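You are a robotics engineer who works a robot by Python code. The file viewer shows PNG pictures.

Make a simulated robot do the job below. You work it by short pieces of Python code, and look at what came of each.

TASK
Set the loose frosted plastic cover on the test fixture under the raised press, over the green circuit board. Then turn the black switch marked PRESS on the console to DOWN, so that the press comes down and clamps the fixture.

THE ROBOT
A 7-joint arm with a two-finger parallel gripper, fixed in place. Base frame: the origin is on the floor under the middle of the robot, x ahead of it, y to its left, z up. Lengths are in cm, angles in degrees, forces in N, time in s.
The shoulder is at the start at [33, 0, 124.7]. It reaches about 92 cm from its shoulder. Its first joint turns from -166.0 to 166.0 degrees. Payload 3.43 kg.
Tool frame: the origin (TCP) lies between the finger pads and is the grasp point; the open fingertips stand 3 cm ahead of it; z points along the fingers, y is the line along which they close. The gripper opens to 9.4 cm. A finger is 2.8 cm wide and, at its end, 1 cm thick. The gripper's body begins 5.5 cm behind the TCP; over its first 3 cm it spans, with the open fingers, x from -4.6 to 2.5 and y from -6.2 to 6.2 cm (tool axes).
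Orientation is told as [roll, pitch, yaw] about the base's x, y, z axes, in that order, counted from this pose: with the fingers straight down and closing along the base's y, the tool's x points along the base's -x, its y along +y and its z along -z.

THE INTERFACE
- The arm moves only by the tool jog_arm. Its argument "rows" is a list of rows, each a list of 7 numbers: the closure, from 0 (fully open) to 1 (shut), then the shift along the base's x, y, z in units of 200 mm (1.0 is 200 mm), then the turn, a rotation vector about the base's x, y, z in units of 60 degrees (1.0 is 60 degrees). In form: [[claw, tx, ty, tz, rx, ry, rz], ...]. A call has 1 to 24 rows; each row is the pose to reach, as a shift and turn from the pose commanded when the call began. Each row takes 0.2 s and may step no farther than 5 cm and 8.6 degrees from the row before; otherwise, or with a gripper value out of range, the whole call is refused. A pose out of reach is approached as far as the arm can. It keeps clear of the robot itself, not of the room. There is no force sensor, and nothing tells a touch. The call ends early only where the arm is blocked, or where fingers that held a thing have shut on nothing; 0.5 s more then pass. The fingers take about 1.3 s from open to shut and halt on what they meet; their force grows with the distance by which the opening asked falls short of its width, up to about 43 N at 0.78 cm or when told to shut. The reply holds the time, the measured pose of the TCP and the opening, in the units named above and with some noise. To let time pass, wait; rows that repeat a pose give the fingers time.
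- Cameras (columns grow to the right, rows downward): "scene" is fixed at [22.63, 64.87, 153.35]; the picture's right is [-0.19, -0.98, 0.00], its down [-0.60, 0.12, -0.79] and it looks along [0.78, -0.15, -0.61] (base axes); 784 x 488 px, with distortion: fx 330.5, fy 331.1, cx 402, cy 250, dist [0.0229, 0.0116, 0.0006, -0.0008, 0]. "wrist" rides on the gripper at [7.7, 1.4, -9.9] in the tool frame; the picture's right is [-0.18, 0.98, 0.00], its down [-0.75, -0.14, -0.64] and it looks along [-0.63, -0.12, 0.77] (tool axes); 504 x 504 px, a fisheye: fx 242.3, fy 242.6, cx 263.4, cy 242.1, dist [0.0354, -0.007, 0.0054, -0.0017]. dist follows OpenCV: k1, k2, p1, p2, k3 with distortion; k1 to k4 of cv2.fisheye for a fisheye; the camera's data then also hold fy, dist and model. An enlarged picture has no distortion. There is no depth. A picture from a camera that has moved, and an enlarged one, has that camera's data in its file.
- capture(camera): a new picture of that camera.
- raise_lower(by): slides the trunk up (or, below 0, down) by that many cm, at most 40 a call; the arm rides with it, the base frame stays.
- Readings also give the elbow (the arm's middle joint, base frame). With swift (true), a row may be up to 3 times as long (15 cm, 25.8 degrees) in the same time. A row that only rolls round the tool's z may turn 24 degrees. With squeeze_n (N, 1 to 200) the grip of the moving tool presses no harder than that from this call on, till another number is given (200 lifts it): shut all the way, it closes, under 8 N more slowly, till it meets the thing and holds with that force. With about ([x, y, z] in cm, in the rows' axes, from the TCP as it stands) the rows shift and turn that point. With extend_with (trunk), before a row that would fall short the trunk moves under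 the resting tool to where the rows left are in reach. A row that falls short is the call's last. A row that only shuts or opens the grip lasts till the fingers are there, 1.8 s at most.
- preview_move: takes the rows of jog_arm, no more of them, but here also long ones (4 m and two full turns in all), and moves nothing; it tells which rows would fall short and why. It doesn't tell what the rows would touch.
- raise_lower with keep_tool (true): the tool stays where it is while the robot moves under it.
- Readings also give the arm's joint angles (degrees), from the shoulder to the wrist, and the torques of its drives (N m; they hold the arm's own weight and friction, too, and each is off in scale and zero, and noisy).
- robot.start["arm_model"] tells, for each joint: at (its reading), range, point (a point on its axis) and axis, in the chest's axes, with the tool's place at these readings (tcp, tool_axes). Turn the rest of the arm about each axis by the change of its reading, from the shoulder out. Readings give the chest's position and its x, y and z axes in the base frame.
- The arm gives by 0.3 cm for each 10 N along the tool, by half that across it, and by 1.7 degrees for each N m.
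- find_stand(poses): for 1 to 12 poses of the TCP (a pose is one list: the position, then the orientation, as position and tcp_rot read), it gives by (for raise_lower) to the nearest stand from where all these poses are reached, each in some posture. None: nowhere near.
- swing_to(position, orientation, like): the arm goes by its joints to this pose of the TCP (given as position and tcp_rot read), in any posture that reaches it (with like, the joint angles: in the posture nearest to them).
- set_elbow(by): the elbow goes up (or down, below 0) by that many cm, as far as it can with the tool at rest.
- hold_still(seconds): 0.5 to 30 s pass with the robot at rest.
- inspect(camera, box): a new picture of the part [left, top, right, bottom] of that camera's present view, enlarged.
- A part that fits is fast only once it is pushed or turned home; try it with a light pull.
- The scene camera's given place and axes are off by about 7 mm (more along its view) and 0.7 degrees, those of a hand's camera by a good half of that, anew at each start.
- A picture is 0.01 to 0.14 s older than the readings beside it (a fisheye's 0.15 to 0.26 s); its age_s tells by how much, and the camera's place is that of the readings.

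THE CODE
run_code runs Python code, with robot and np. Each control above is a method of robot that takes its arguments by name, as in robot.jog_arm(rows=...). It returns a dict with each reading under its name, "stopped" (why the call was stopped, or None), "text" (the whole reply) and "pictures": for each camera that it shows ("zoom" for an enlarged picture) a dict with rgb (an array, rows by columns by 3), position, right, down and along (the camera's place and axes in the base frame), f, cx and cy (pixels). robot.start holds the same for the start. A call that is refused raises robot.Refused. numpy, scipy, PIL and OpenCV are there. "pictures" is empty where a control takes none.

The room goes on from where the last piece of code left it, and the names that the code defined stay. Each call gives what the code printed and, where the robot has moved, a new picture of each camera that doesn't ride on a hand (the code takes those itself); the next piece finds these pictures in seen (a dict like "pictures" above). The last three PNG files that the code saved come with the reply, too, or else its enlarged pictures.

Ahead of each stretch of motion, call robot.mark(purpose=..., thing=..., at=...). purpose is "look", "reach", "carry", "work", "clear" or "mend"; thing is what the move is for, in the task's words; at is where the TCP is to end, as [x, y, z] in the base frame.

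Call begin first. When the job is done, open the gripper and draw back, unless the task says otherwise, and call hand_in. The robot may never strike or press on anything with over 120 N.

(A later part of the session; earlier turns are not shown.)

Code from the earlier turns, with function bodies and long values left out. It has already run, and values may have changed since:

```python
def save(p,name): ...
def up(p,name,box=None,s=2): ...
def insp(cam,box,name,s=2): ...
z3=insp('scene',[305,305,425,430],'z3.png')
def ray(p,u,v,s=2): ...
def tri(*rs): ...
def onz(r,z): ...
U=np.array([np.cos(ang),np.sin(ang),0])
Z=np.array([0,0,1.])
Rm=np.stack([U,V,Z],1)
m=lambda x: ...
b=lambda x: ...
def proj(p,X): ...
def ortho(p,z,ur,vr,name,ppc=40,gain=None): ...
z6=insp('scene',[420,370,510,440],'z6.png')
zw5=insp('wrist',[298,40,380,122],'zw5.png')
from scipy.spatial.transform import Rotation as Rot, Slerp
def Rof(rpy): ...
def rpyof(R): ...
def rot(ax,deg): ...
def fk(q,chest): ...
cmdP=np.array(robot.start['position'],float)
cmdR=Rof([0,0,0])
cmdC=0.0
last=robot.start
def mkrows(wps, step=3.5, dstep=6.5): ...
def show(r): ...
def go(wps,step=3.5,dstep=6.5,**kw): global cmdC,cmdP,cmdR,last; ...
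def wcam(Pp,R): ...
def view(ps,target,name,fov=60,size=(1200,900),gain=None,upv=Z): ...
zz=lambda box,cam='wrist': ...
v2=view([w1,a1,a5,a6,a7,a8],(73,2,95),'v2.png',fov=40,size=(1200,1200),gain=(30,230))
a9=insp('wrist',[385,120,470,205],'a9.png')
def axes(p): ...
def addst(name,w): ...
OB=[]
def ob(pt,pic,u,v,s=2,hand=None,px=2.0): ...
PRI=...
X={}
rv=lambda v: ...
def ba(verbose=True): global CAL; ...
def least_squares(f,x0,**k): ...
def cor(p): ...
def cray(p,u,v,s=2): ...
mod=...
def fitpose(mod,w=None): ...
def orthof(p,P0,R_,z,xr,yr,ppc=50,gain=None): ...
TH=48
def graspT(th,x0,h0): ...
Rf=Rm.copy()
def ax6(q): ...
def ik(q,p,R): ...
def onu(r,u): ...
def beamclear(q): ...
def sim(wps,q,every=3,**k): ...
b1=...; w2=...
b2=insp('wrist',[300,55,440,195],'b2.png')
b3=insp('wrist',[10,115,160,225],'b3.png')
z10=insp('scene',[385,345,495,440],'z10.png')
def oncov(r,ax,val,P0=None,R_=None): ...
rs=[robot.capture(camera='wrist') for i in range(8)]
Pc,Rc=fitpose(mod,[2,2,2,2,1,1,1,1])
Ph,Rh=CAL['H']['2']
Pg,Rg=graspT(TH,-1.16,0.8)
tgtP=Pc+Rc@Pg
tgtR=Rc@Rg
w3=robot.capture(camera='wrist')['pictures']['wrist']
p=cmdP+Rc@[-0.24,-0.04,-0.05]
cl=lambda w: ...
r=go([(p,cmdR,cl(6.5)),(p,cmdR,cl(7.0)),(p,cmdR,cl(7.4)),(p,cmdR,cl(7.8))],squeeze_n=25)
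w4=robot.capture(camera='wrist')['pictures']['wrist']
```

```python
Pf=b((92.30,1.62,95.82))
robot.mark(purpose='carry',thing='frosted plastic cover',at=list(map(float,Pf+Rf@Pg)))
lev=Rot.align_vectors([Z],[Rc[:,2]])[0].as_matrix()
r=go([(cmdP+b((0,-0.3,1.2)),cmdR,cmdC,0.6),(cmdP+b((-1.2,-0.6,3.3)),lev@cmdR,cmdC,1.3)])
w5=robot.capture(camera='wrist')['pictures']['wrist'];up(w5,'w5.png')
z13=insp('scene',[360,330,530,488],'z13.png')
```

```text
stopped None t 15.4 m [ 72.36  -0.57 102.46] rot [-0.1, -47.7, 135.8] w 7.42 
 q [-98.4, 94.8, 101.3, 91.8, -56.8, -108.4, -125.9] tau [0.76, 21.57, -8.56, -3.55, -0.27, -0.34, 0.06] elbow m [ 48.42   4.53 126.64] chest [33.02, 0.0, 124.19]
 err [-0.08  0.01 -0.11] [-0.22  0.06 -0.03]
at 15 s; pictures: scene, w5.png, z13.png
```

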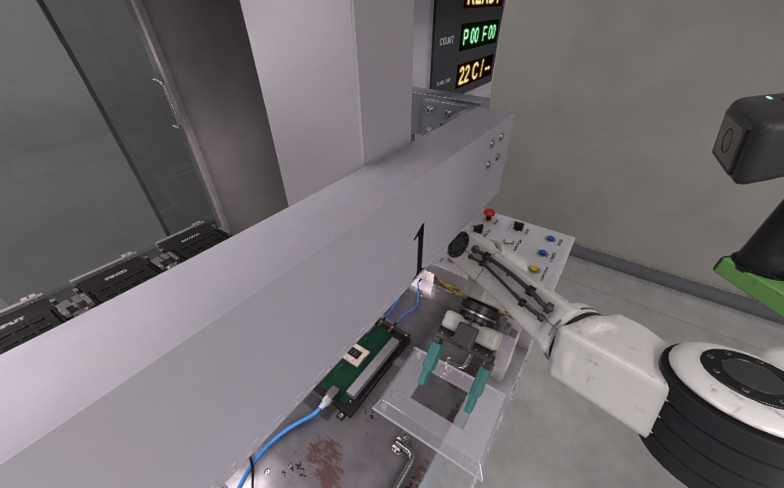

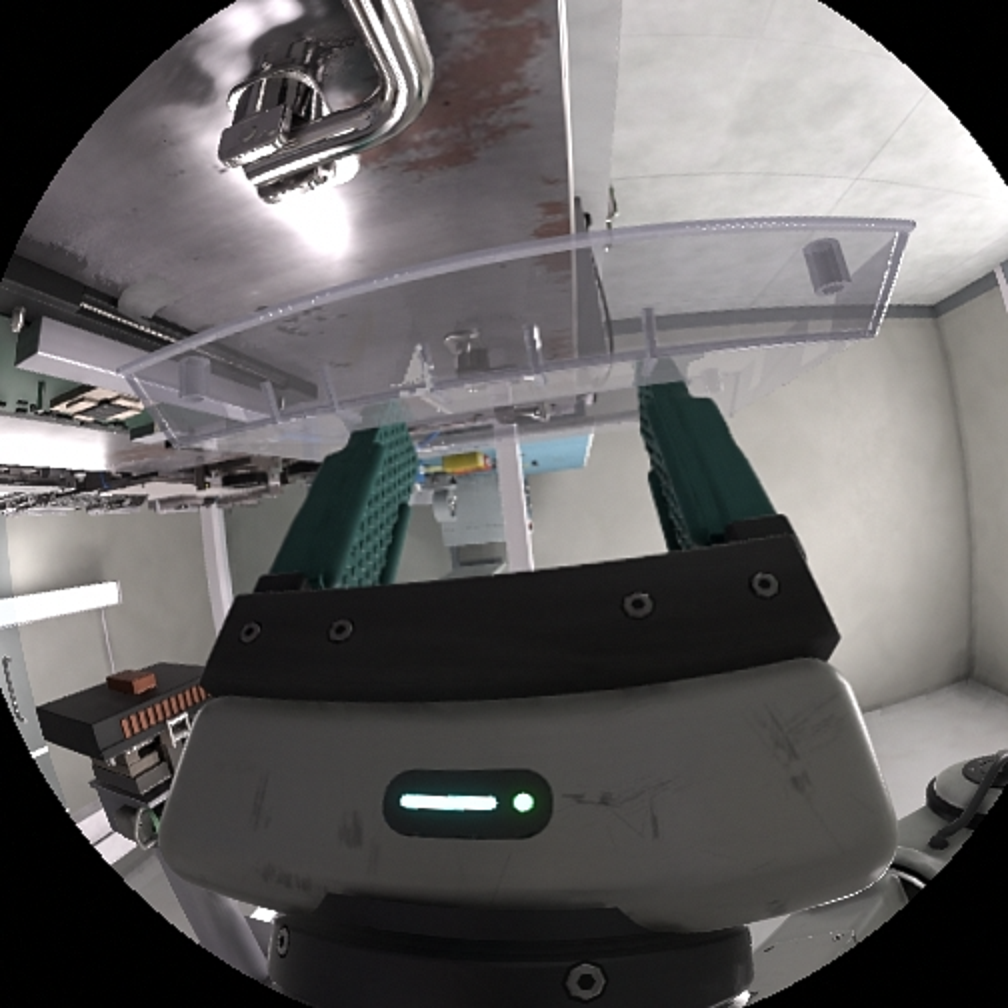

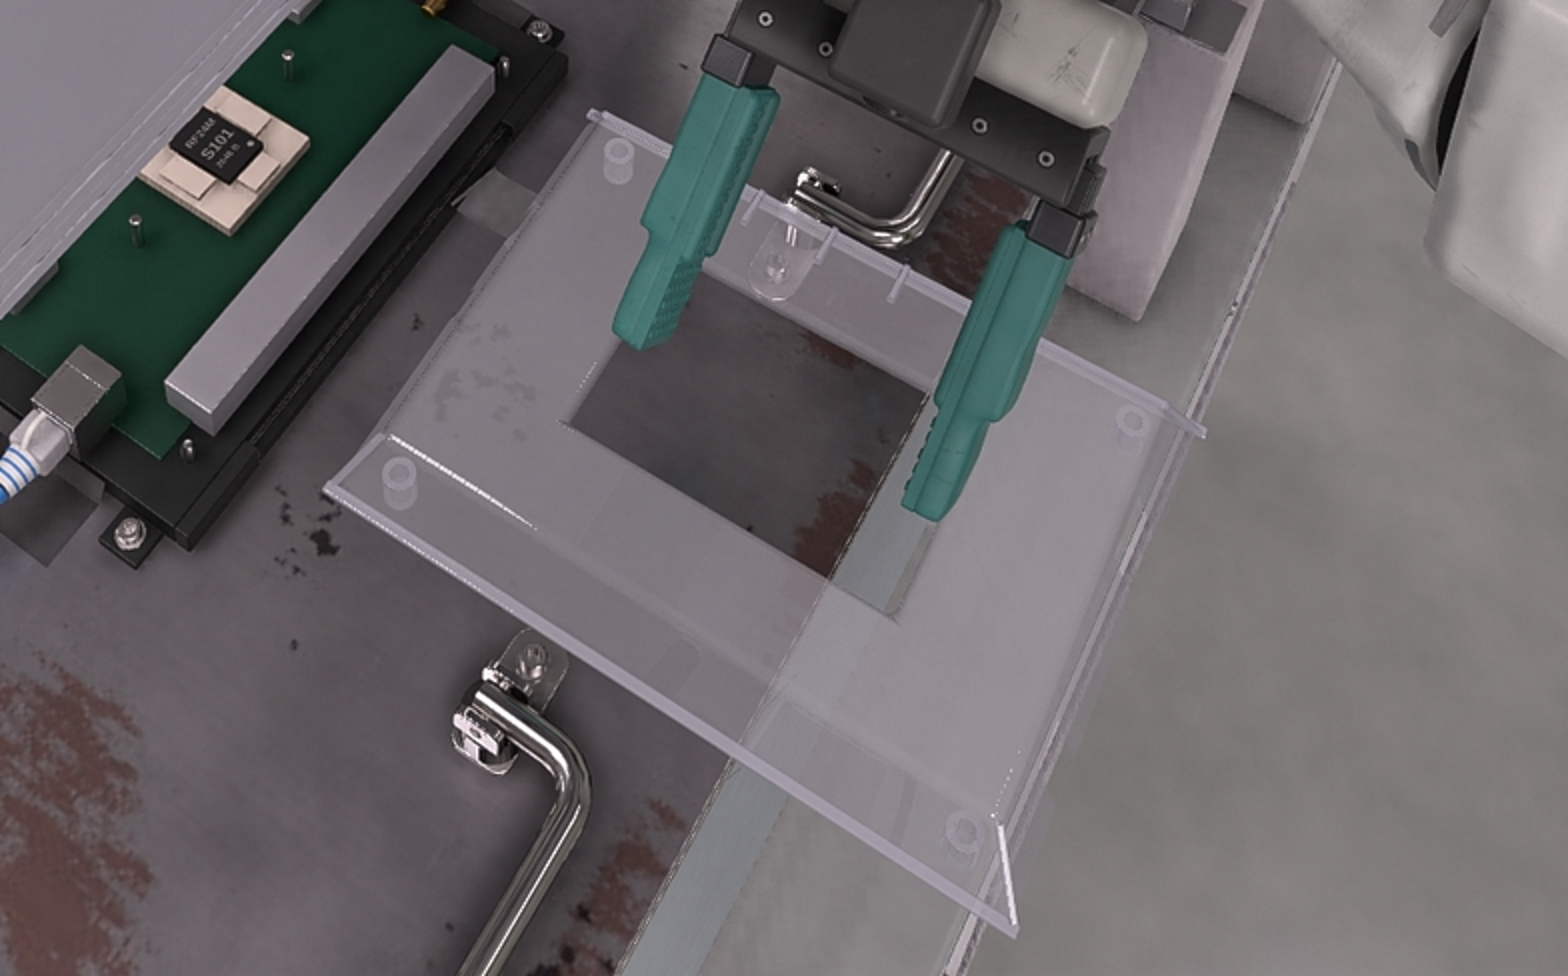

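```python
addst('5',w5)
d1=insp('wrist',[335,100,465,215],'d1.png');d2=insp('wrist',[50,160,160,245],'d2.png')
for k,a in {'t_bossBL':(399,470),'t_bossBR':(619,152),'t_bossFL':(965,829),'t_bossFR':(1133,421)}.items(): ob(k,z13,*a,hand='5',px=2.5)
Pg,Rg=graspT(TH,-1.22,0.88)
wps=[]
for f,(uu,vv) in [(1/3,(74.2,1.9)),(2/3,(77.8,1.75)),(1,(83.0,1.62))]:
    Rk=rot(Z,91*(1-f))@Rf;wps.append((b((uu,vv,98.6))+Rk@Pg,Rk@Rg,cmdC))
ch=np.array(last['chest position']);_=sim(wps,np.array(last['joint angles']))
pv=robot.preview_move(rows=mkrows(wps))['text'];print(pv)
if 'every row' in pv:
    r=go(wps)
    w6=robot.capture(camera='wrist')['pictures']['wrist'];up(w6,'w6.png');addst('6',w6)
```

```text
0 [-100.   96.  102.   95.  -55. -105. -123.] wr [ 71.2 -15.7 116.3] cam [ 69.9 -12.9 103.5] tips 99.5
3 [-105.   98.  103.  105.  -50.  -94. -114.] wr [ 66.8 -14.3 116.3] cam [ 66.5 -11.3 103.5] tips 99.5
6 [-111.  100.  104.  110.  -46.  -79. -102.] wr [ 63.9 -11.4 116.2] cam [ 64.6  -8.4 103.5] tips 99.5
9 [-117.  101.  105.  110.  -45.  -60.  -88.] wr [ 62.5  -7.2 116.2] cam [ 64.1  -4.5 103.5] tips 99.5
12 [-118.  104.  109.  102.  -53.  -37.  -67.] wr [ 63.7  -2.  116.2] cam [ 66.    0.  103.5] tips 99.5
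14 [-115.  109.  120.   93.  -76.  -16.  -42.] wr [ 65.3   1.6 116.2] cam [ 68.    3.1 103.5] tips 99.5
[1.7 2.3 3.1 4.  4.9 5.5 6.2 6.7 7.1 7.4 7.3 7.1 6.8 6.5 6.5]
every row is in reach
stopped None t 19.1 m [ 80.72   1.53 102.45] rot [0.0, -47.7, 44.5] w 7.42 
 q [-113.3, 110.4, 122.4, 92.3, -76.8, -14.3, -42.5] tau [-0.1, 21.39, -8.62, -5.39, -0.67, 0.72, -0.01] elbow m [ 38.9    8.64 135.27] chest [33.04, 0.12, 124.24]
 err [ 0.23 -0.09 -0.08] [ 0.   0.3 -0.2]
at 19 s; pictures: scene, d1.png, d2.png, w6.png
```

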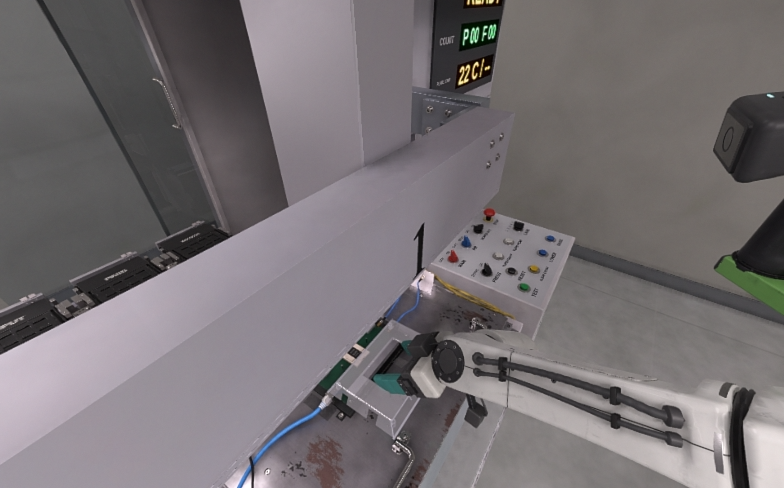

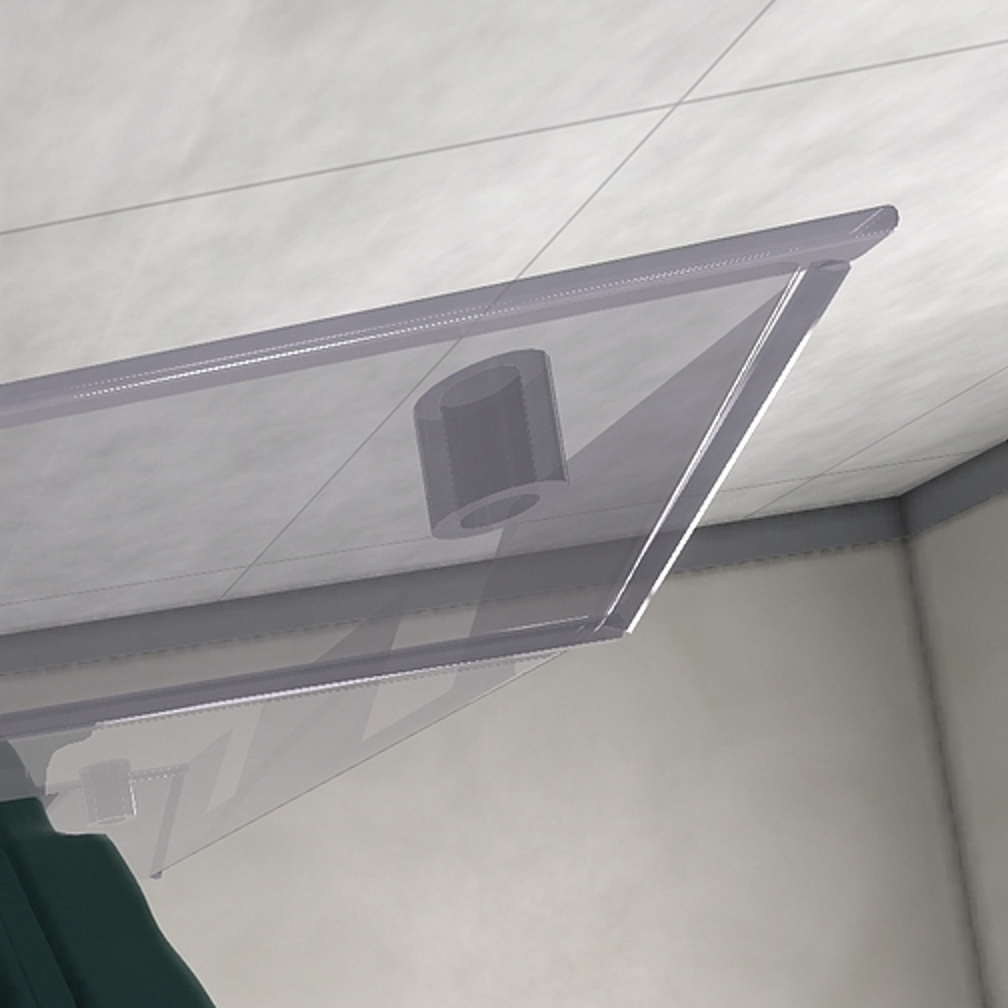

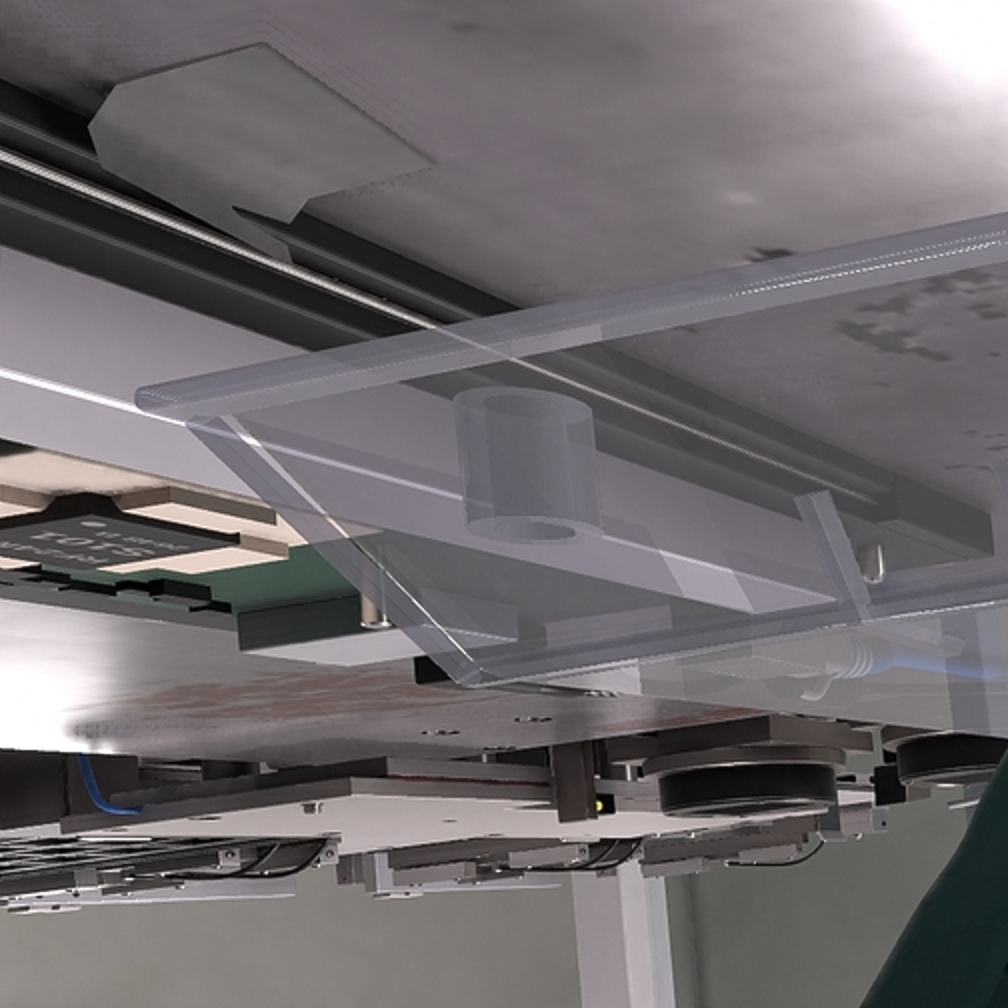

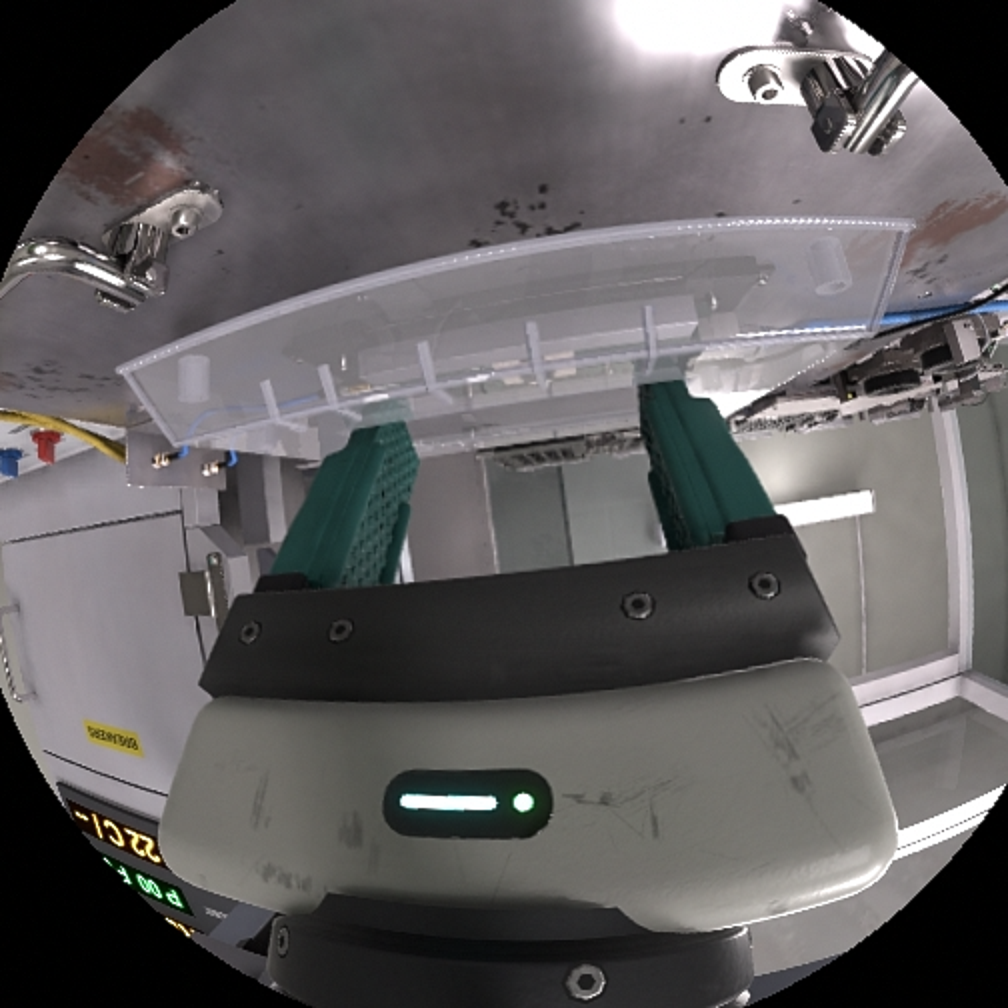

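```python
z14=insp('scene',[310,310,450,440],'z14.png')
e1=insp('wrist',[320,105,435,215],'e1.png');e2=insp('wrist',[80,135,200,235],'e2.png')
```

```text
at 19 s; pictures: z14.png, e1.png, e2.png
```

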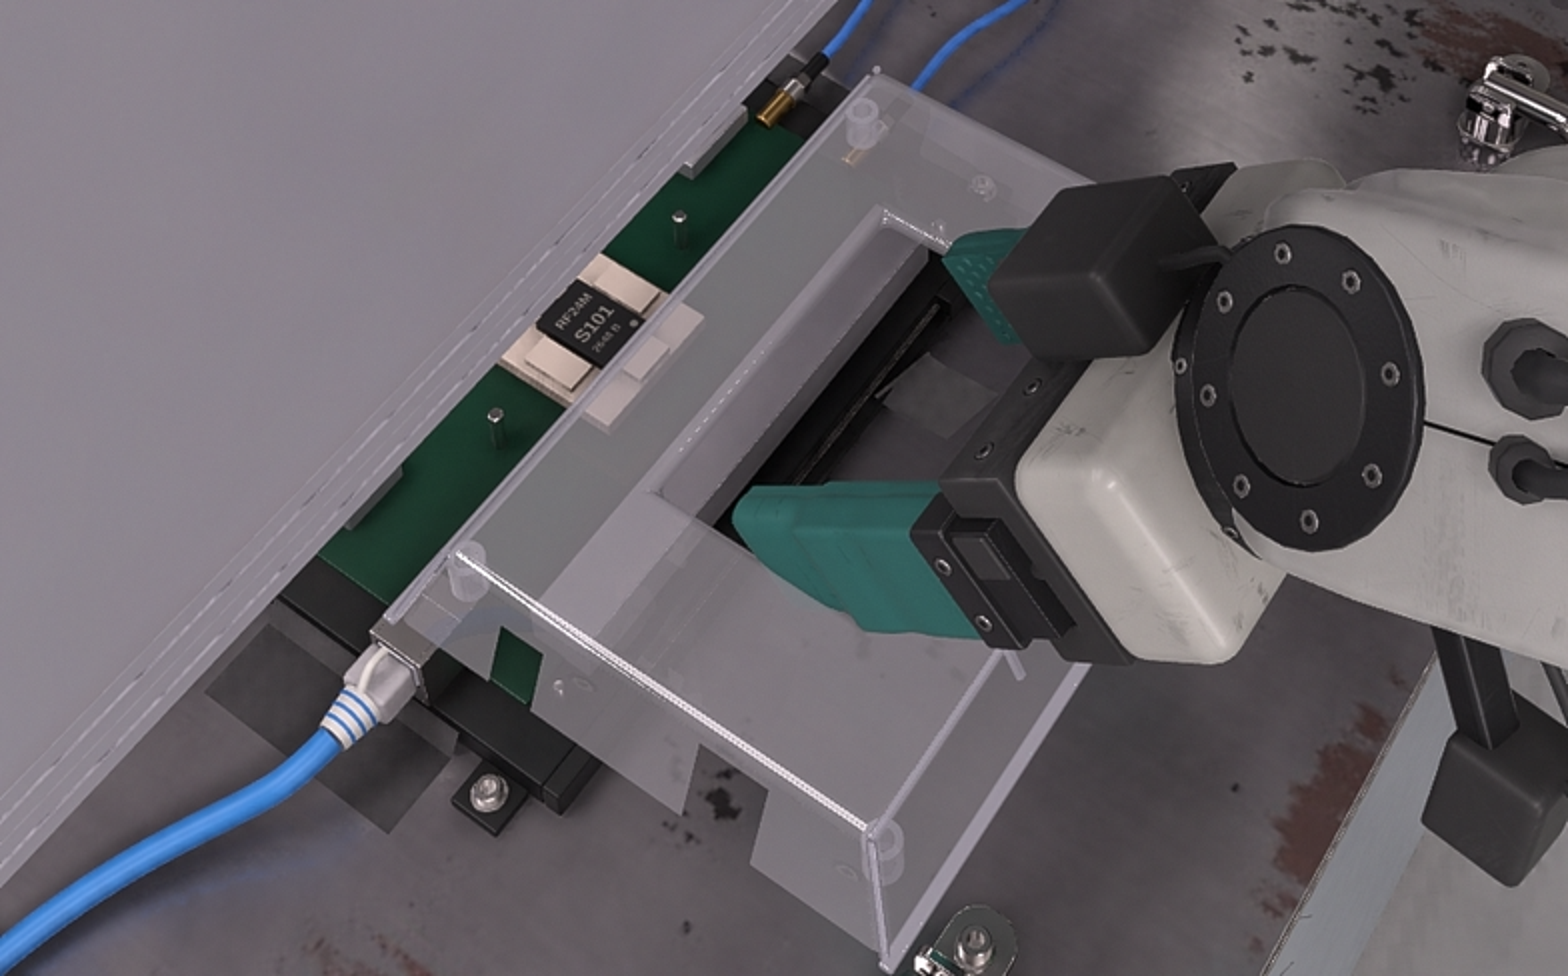

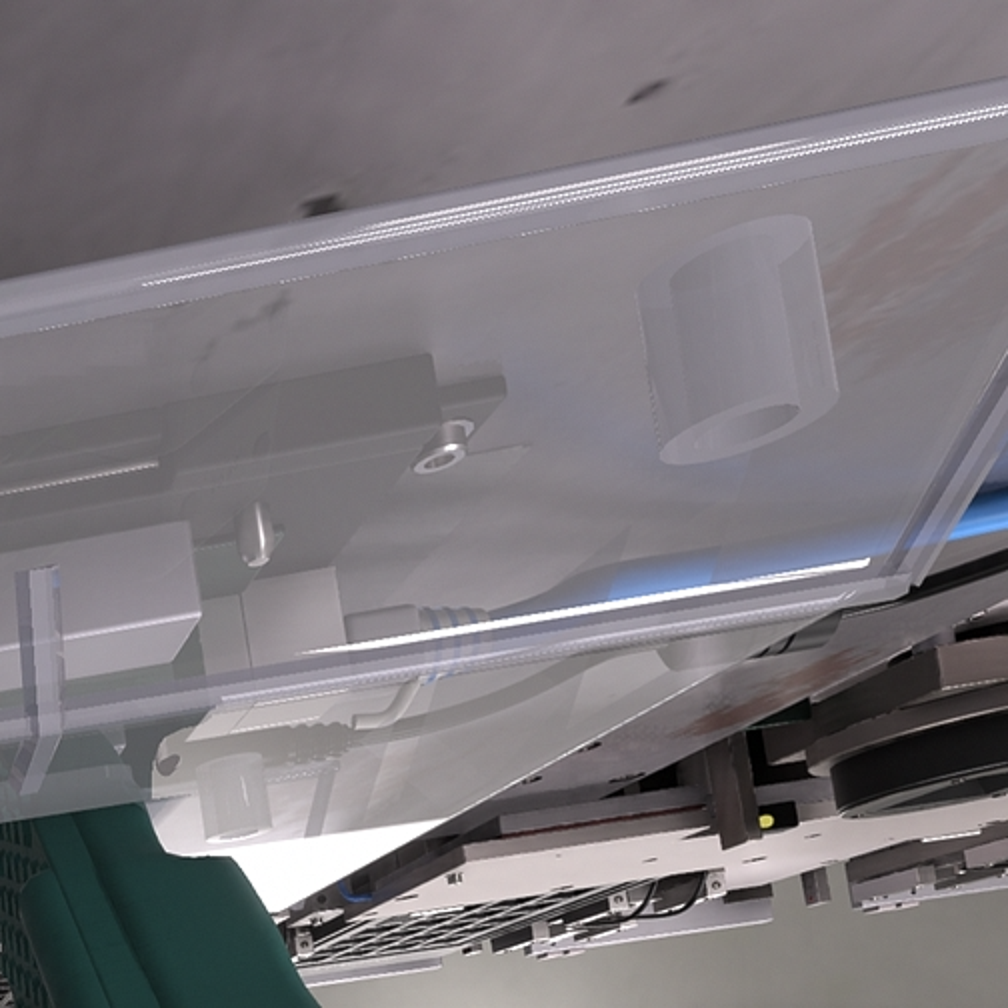

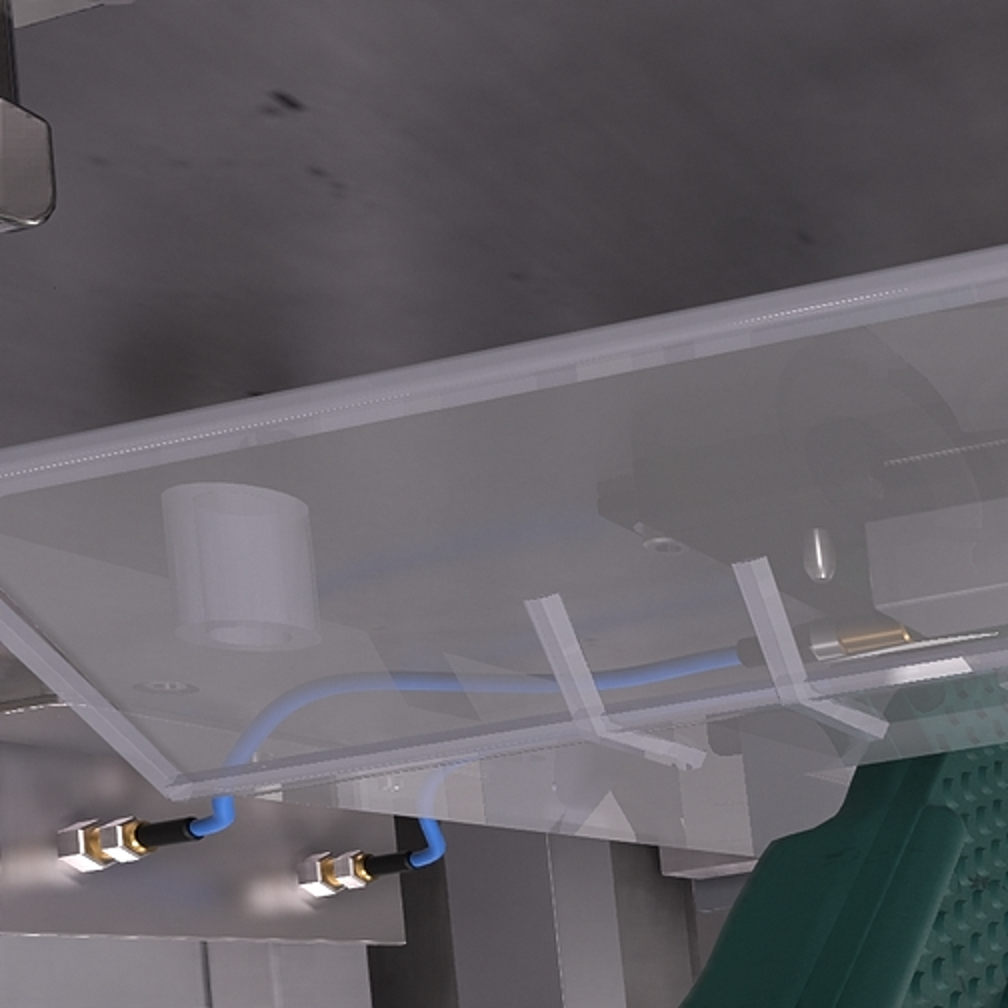

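```python
for k,l in {'t_bossFR':[(d1,500,510,'5'),(e1,748,426,'6'),(z14,884,836,'6')],'t_bossBR':[(d2,535,530,'5'),(e2,248,635,'6')],'t_bossFL':[(d1,111,816,'5'),(e1,238,834,'6'),(z14,466,557,'6')],'t_bossBL':[(z14,862,111,'6')],
 't_bbFR':[(d1,482,387,'5'),(z14,883,866,'6')]}.items():
    for a in l: ob(k,*a[:3],hand=a[3],px=3)
for k,l in {'pinFL':[(e1,258,563),(d2,875,582)],'pinFR':[(e2,821,580)],'boltFL':[(e1,439,462)],'boltFR':[(e2,662,546)],'barFL':[(e1,199,613),(d2,835,600)],'barFR':[(e2,875,608)],'sp1':[(e1,646,92)],'postL':[(d2,376,626)],'chipdot':[(d2,94,524)],'barBL':[(d2,753,613)],
 'hboltL':[(w6,769,92)],'hboltR':[(w6,184,229)]}.items():
    for a in l: ob(k,*a,px=3 if a[0] is not w6 else 1.5)
ba(False)
for k in ['pinFL','pinFR','pinBL','pinBR','postL','postR','sp1','baseFL','prR','rj1','barFR']: print(k,m(X[k]))
modb={'t_bossBL':(5.8,-7.93,1.0),'t_bossBR':(-5.8,-7.93,1.0),'t_bossFL':(5.8,7.93,1.0),'t_bossFR':(-5.8,7.93,1.0)}
Pt,Rt=fitpose(modb) # boss frame in tool
for k in list(modb)+['t_bbFR']: print(k,Rt.T@(X[k]-Pt))
modp={'pinBR':(5.8,-7.93,0.75),'pinFR':(-5.8,-7.93,0.75),'pinBL':(5.8,7.93,0.75),'pinFL':(-5.8,7.93,0.75)}
Pp,Rp=fitpose(modp);print(m(Pp),Rm.T@Rp*100)
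Rfin=Rp@Rt.T;Pfin=Pp-Rfin@Pt
print('final',m(Pfin),rpyof(Rfin),'cmd',m(cmdP),rpyof(cmdR))
print('tipcorner',m(Pfin+Rfin@[1.4,0,3]),'post in tool',Rfin.T@(X['postL']-0.17*U-Pfin))
for t in([-4.6,0,-5.5],[-4.6,0,-8],[-4.6,0,-10.5]):print(m(Pfin+Rfin@t+2.4*Z))
print('RJ latch',m(tri(cray(e1,385,725),cray(z3,482,715),cray(a9,700,440))[0]))
```

```text
scene [ 0.59  0.27  0.08 -0.09  0.48 -0.25] wrist [ 0.17  0.16 -0.22 -0.05  0.13 -0.42] sd [0.05 0.04 0.04 0.1  0.11 0.09] rms 0.6455431377825053
[[-0.    0.02 -0.01  0.06 -0.03  0.03]
 [ 0.01 -0.05 -0.   -0.02  0.03  0.01]
 [-0.03  0.02 -0.   -0.03  0.04 -0.02]
 [-0.    0.    0.   -0.    0.   -0.  ]
 [ 0.06  0.01  0.05  0.08 -0.05 -0.08]
 [-0.04  0.   -0.03 -0.02  0.02  0.05]]
[('barFL', '5', np.float64(2.3)), ('pinFL', '5', np.float64(2.2)), ('barFR', '0', np.float64(2.1)), ('cv_BL', 'S', np.float64(1.9)), ('chipdot', '5', np.float64(1.9)), ('chipdot', '0', np.float64(1.8))]
pinFL [86.47  9.53 96.58]
pinFR [86.55 -6.34 96.57]
pinBL [98.11  9.6  96.57]
pinBR [98.16 -6.28 96.57]
postL [92.16  5.34 97.29]
postR [92.21 -2.06 97.29]
sp1 [81.2  11.59 94.94]
baseFL [85.15 11.31 95.78]
prR [ 90.01  -2.59 109.82]
rj1 [88.96 11.37 97.63]
barFR [86.45 -5.53 97.13]
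t_bossBL [ 5.8  -7.97  1.01]
t_bossBR [-5.78 -7.96  0.99]
t_bossFL [5.82 7.95 0.99]
t_bossFR [-5.84  7.98  1.01]
t_bbFR [-5.83  7.99 -0.  ]
[92.32  1.63 95.82] [[100.    -0.43   0.01]
 [  0.43 100.    -0.03]
 [ -0.01   0.03 100.  ]]
final [89.7  1.7 99.7] [ -0.53 -48.46  44.49] cmd [ 80.49   1.62 102.53] [  0.  -48.   44.7]
tipcorner [91.02  1.66 96.67] post in tool [0.29 3.69 3.27]
[ 88.64   1.75 109.19]
[ 86.76   1.78 110.85]
[ 84.89   1.81 112.51]
RJ latch [89.6  11.97 98.2 ]
at 19 s; pictures: none, as the robot has not moved
```

```python
robot.mark(purpose='carry',thing='frosted plastic cover',at=list(map(float,Pfin)))
r=go([(Pfin+b((-2.0,0,2.55)),Rfin,cmdC,2.4),(Pfin+b((-0.6,0,2.45)),Rfin,cmdC,1.5),(Pfin+b((-0.08,0,2.35)),Rfin,cmdC,0.6)])
w7=robot.capture(camera='wrist')['pictures']['wrist'];addst('7',w7)
z15=insp('scene',[305,310,425,430],'z15.png')
f1=insp('wrist',[345,55,460,170],'f1.png');f2=insp('wrist',[45,115,150,220],'f2.png')
```

```text
stopped None t 20.7 m [ 89.63   1.57 101.95] rot [-0.2, -48.1, 44.1] w 7.42 
 q [-106.2, 97.5, 115.0, 71.9, -95.8, -21.2, -12.8] tau [0.88, 24.02, -9.31, -4.84, -1.04, 0.98, 0.06] elbow m [ 44.1    7.57 127.52] chest [33.04, 0.12, 124.23]
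 err [ 0.01 -0.13 -0.1 ] [ 0.22  0.36 -0.15]
at 21 s; pictures: scene, z15.png, f1.png, f2.png
```

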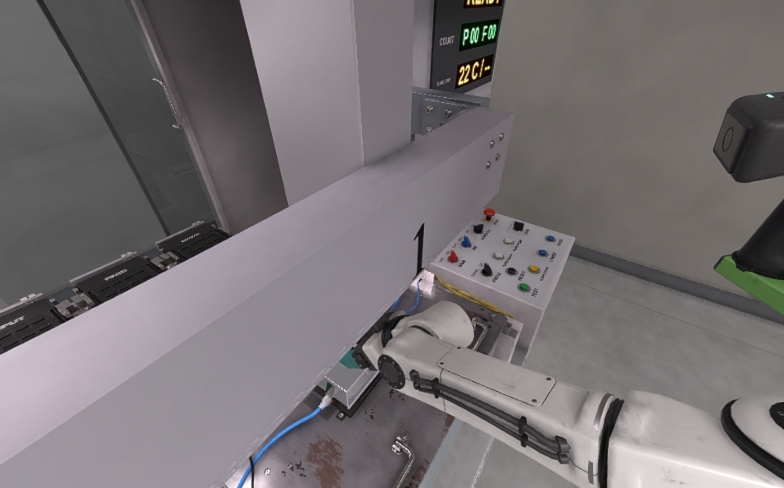

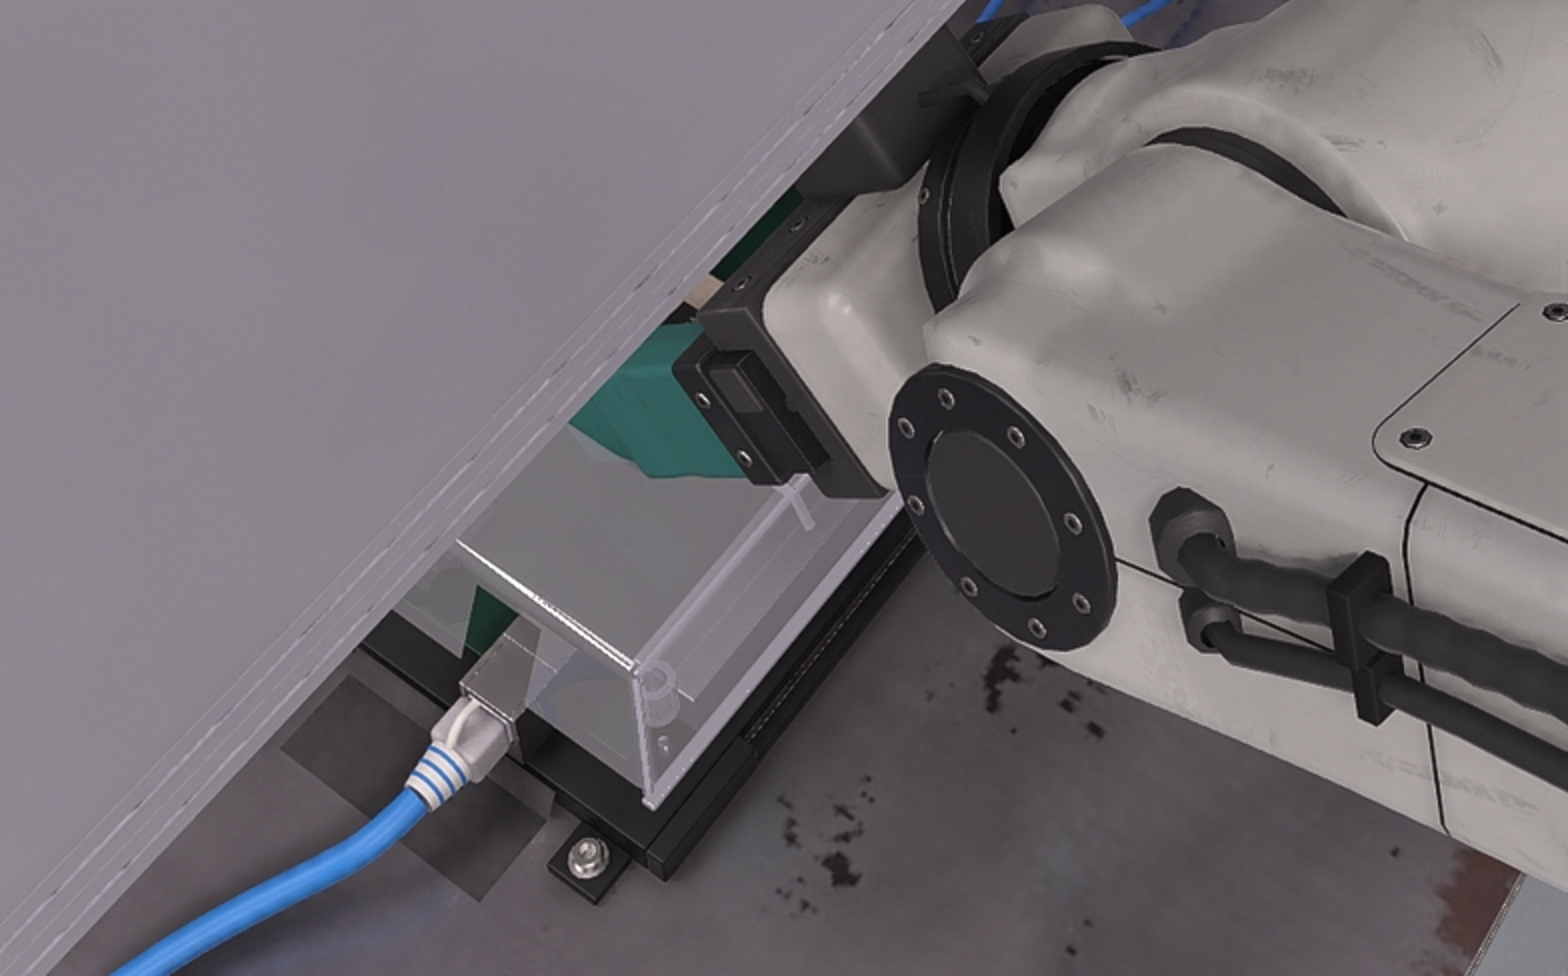

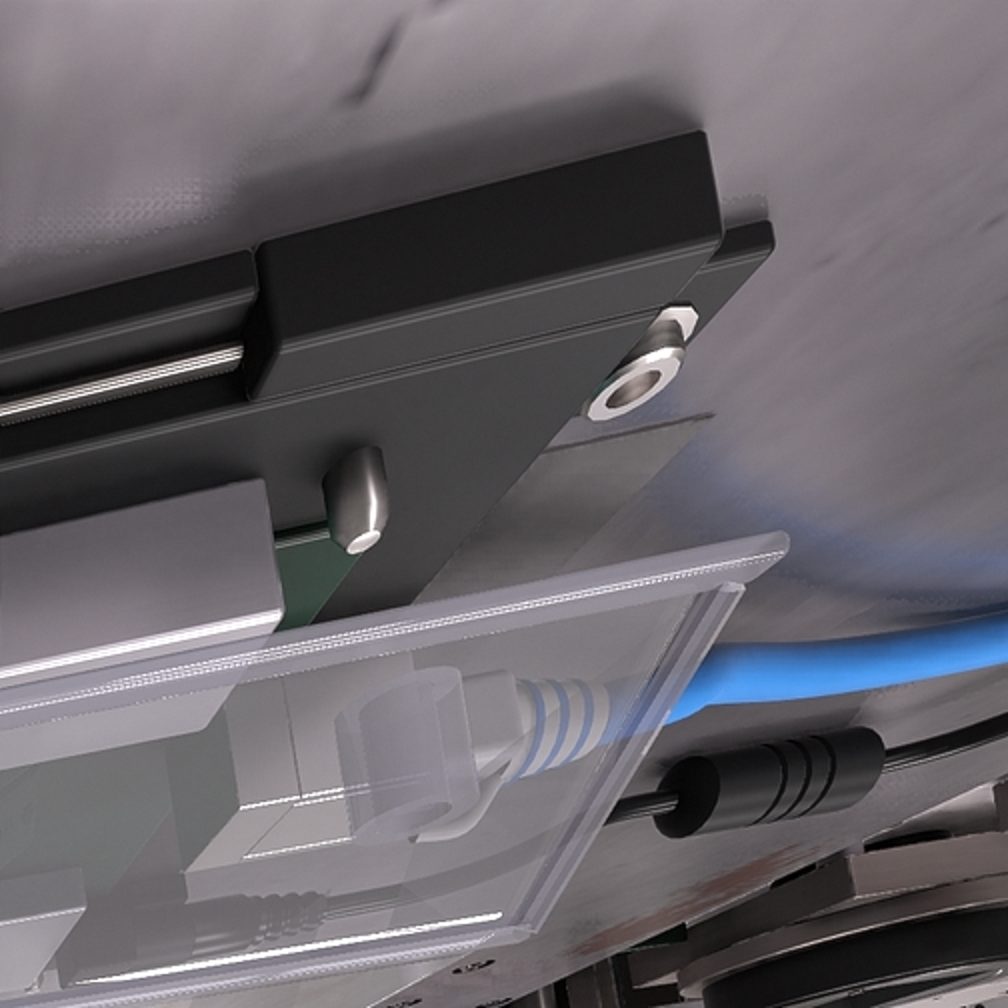

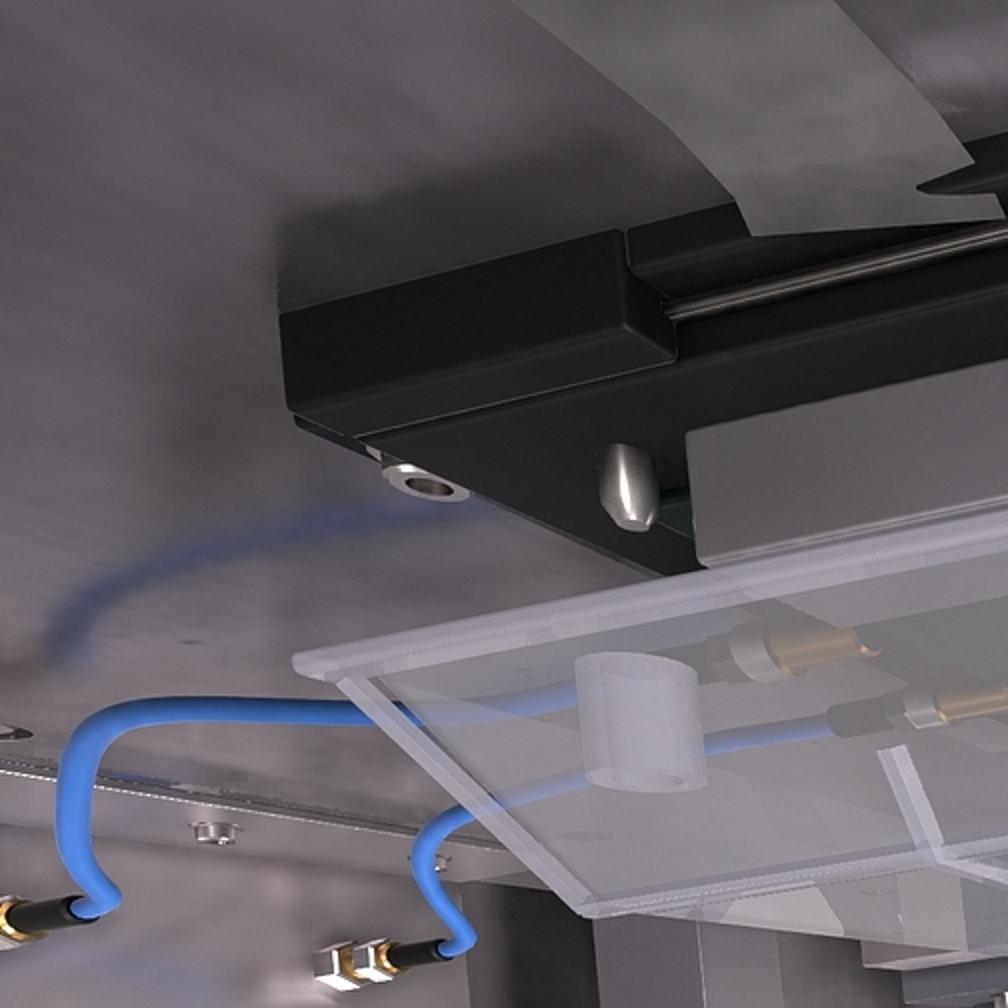

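```python
for k,l in {'t_bossFR':[(f1,417,816,'7'),(z15,657,678,'7')],'t_bossBR':[(f2,647,778,'7')]}.items():
    for a in l: ob(k,*a[:3],hand=a[3],px=3)
for k,l in {'pinFL':[(f1,364,542)],'pinFR':[(f2,637,525)],'boltFL':[(f1,634,389)],'boltFR':[(f2,430,487)],'barFL':[(f1,282,617)],'barFR':[(f2,699,564)]}.items():
    for a in l: ob(k,*a,px=3 if k[:3]!='bar' else 6)
ba(False)
Pt,Rt=fitpose(modb);Pp,Rp=fitpose(modp);print(m(Pp),Rm.T@Rp*100)
Rfin=Rp@Rt.T;Pfin=Pp-Rfin@Pt
Ph,Rh=CAL['H']['7']
for kb,kp in zip(modb,modp): print(kp,m(Ph+Rh@X[kb]-X[kp]),m(Pfin+Rfin@X[kb]-X[kp]))
print('final',m(Pfin),rpyof(Rfin),'cmd',m(cmdP),rpyof(cmdR),'act',m(Ph),rpyof(Rh))
print(np.degrees(Rot.from_matrix(Rfin@Rh.T).as_rotvec())@Rm)
```

```text
scene [ 0.68  0.35  0.08 -0.15  0.59 -0.23] wrist [ 0.15  0.18 -0.22  0.02  0.03 -0.36] sd [0.04 0.04 0.04 0.09 0.09 0.08] rms 0.6544775862000897
[[-0.    0.02 -0.01  0.05 -0.03  0.03]
 [ 0.   -0.06 -0.01 -0.01  0.02 -0.  ]
 [-0.03  0.01 -0.01 -0.03  0.05 -0.03]
 [ 0.    0.    0.    0.   -0.   -0.  ]
 [ 0.06  0.01  0.05  0.08 -0.05 -0.09]
 [-0.02 -0.02 -0.06 -0.04  0.01  0.05]
 [-0.01  0.03  0.04  0.    0.02  0.  ]]
[('pinFL', '5', np.float64(2.4)), ('barFL', '5', np.float64(2.4)), ('barFR', '0', np.float64(2.0)), ('cv_BL', 'S', np.float64(1.9)), ('chipdot', '5', np.float64(1.8)), ('chipdot', '0', np.float64(1.8))]
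[92.31  1.59 95.78] [[100.    -0.23   0.01]
 [  0.23 100.    -0.03]
 [ -0.01   0.03 100.  ]]
pinBR [-0.08 -0.15  2.42] [ 0.   -0.04  0.26]
pinFR [-0.05 -0.1   2.47] [ 0.03 -0.03  0.24]
pinBL [-0.04 -0.11  2.46] [-0.01 -0.    0.24]
pinFL [-0.05 -0.    2.54] [-0.02  0.07  0.26]
final [89.69  1.65 99.66] [ -0.62 -48.49  44.56] cmd [ 89.62   1.7  102.05] [ -0.53 -48.46  44.49] act [ 89.65   1.56 101.9 ] [ -0.33 -48.15  44.16]
[-0.19 -0.33  0.19]
at 21 s; pictures: none, as the robot has not moved
```

```python
Rq=rv(b([-0.1,-0.25,0.1]))@Rfin
r=go([(Pfin+b((-0.01,0.07,1.0)),Rq,cmdC,0.5)])
w8=robot.capture(camera='wrist')['pictures']['wrist'];addst('8',w8)
z16=insp('scene',[315,375,375,430],'z16.png')
g1=insp('wrist',[370,80,450,160],'g1.png');g2=insp('wrist',[60,140,135,215],'g2.png')
```

```text
stopped None t 21.9 m [ 89.77   1.71 100.64] rot [-0.6, -48.6, 44.5] w 7.42 
 q [-105.6, 96.4, 116.5, 70.9, -96.2, -19.3, -12.4] tau [0.85, 24.82, -8.92, -4.55, -1.0, 1.01, -0.02] elbow m [ 44.11   7.61 126.44] chest [33.03, 0.07, 124.21]
 err [ 0.09 -0.01 -0.02] [ 0.11  0.14 -0.14]
at 22 s; pictures: scene, z16.png, g1.png, g2.png
```

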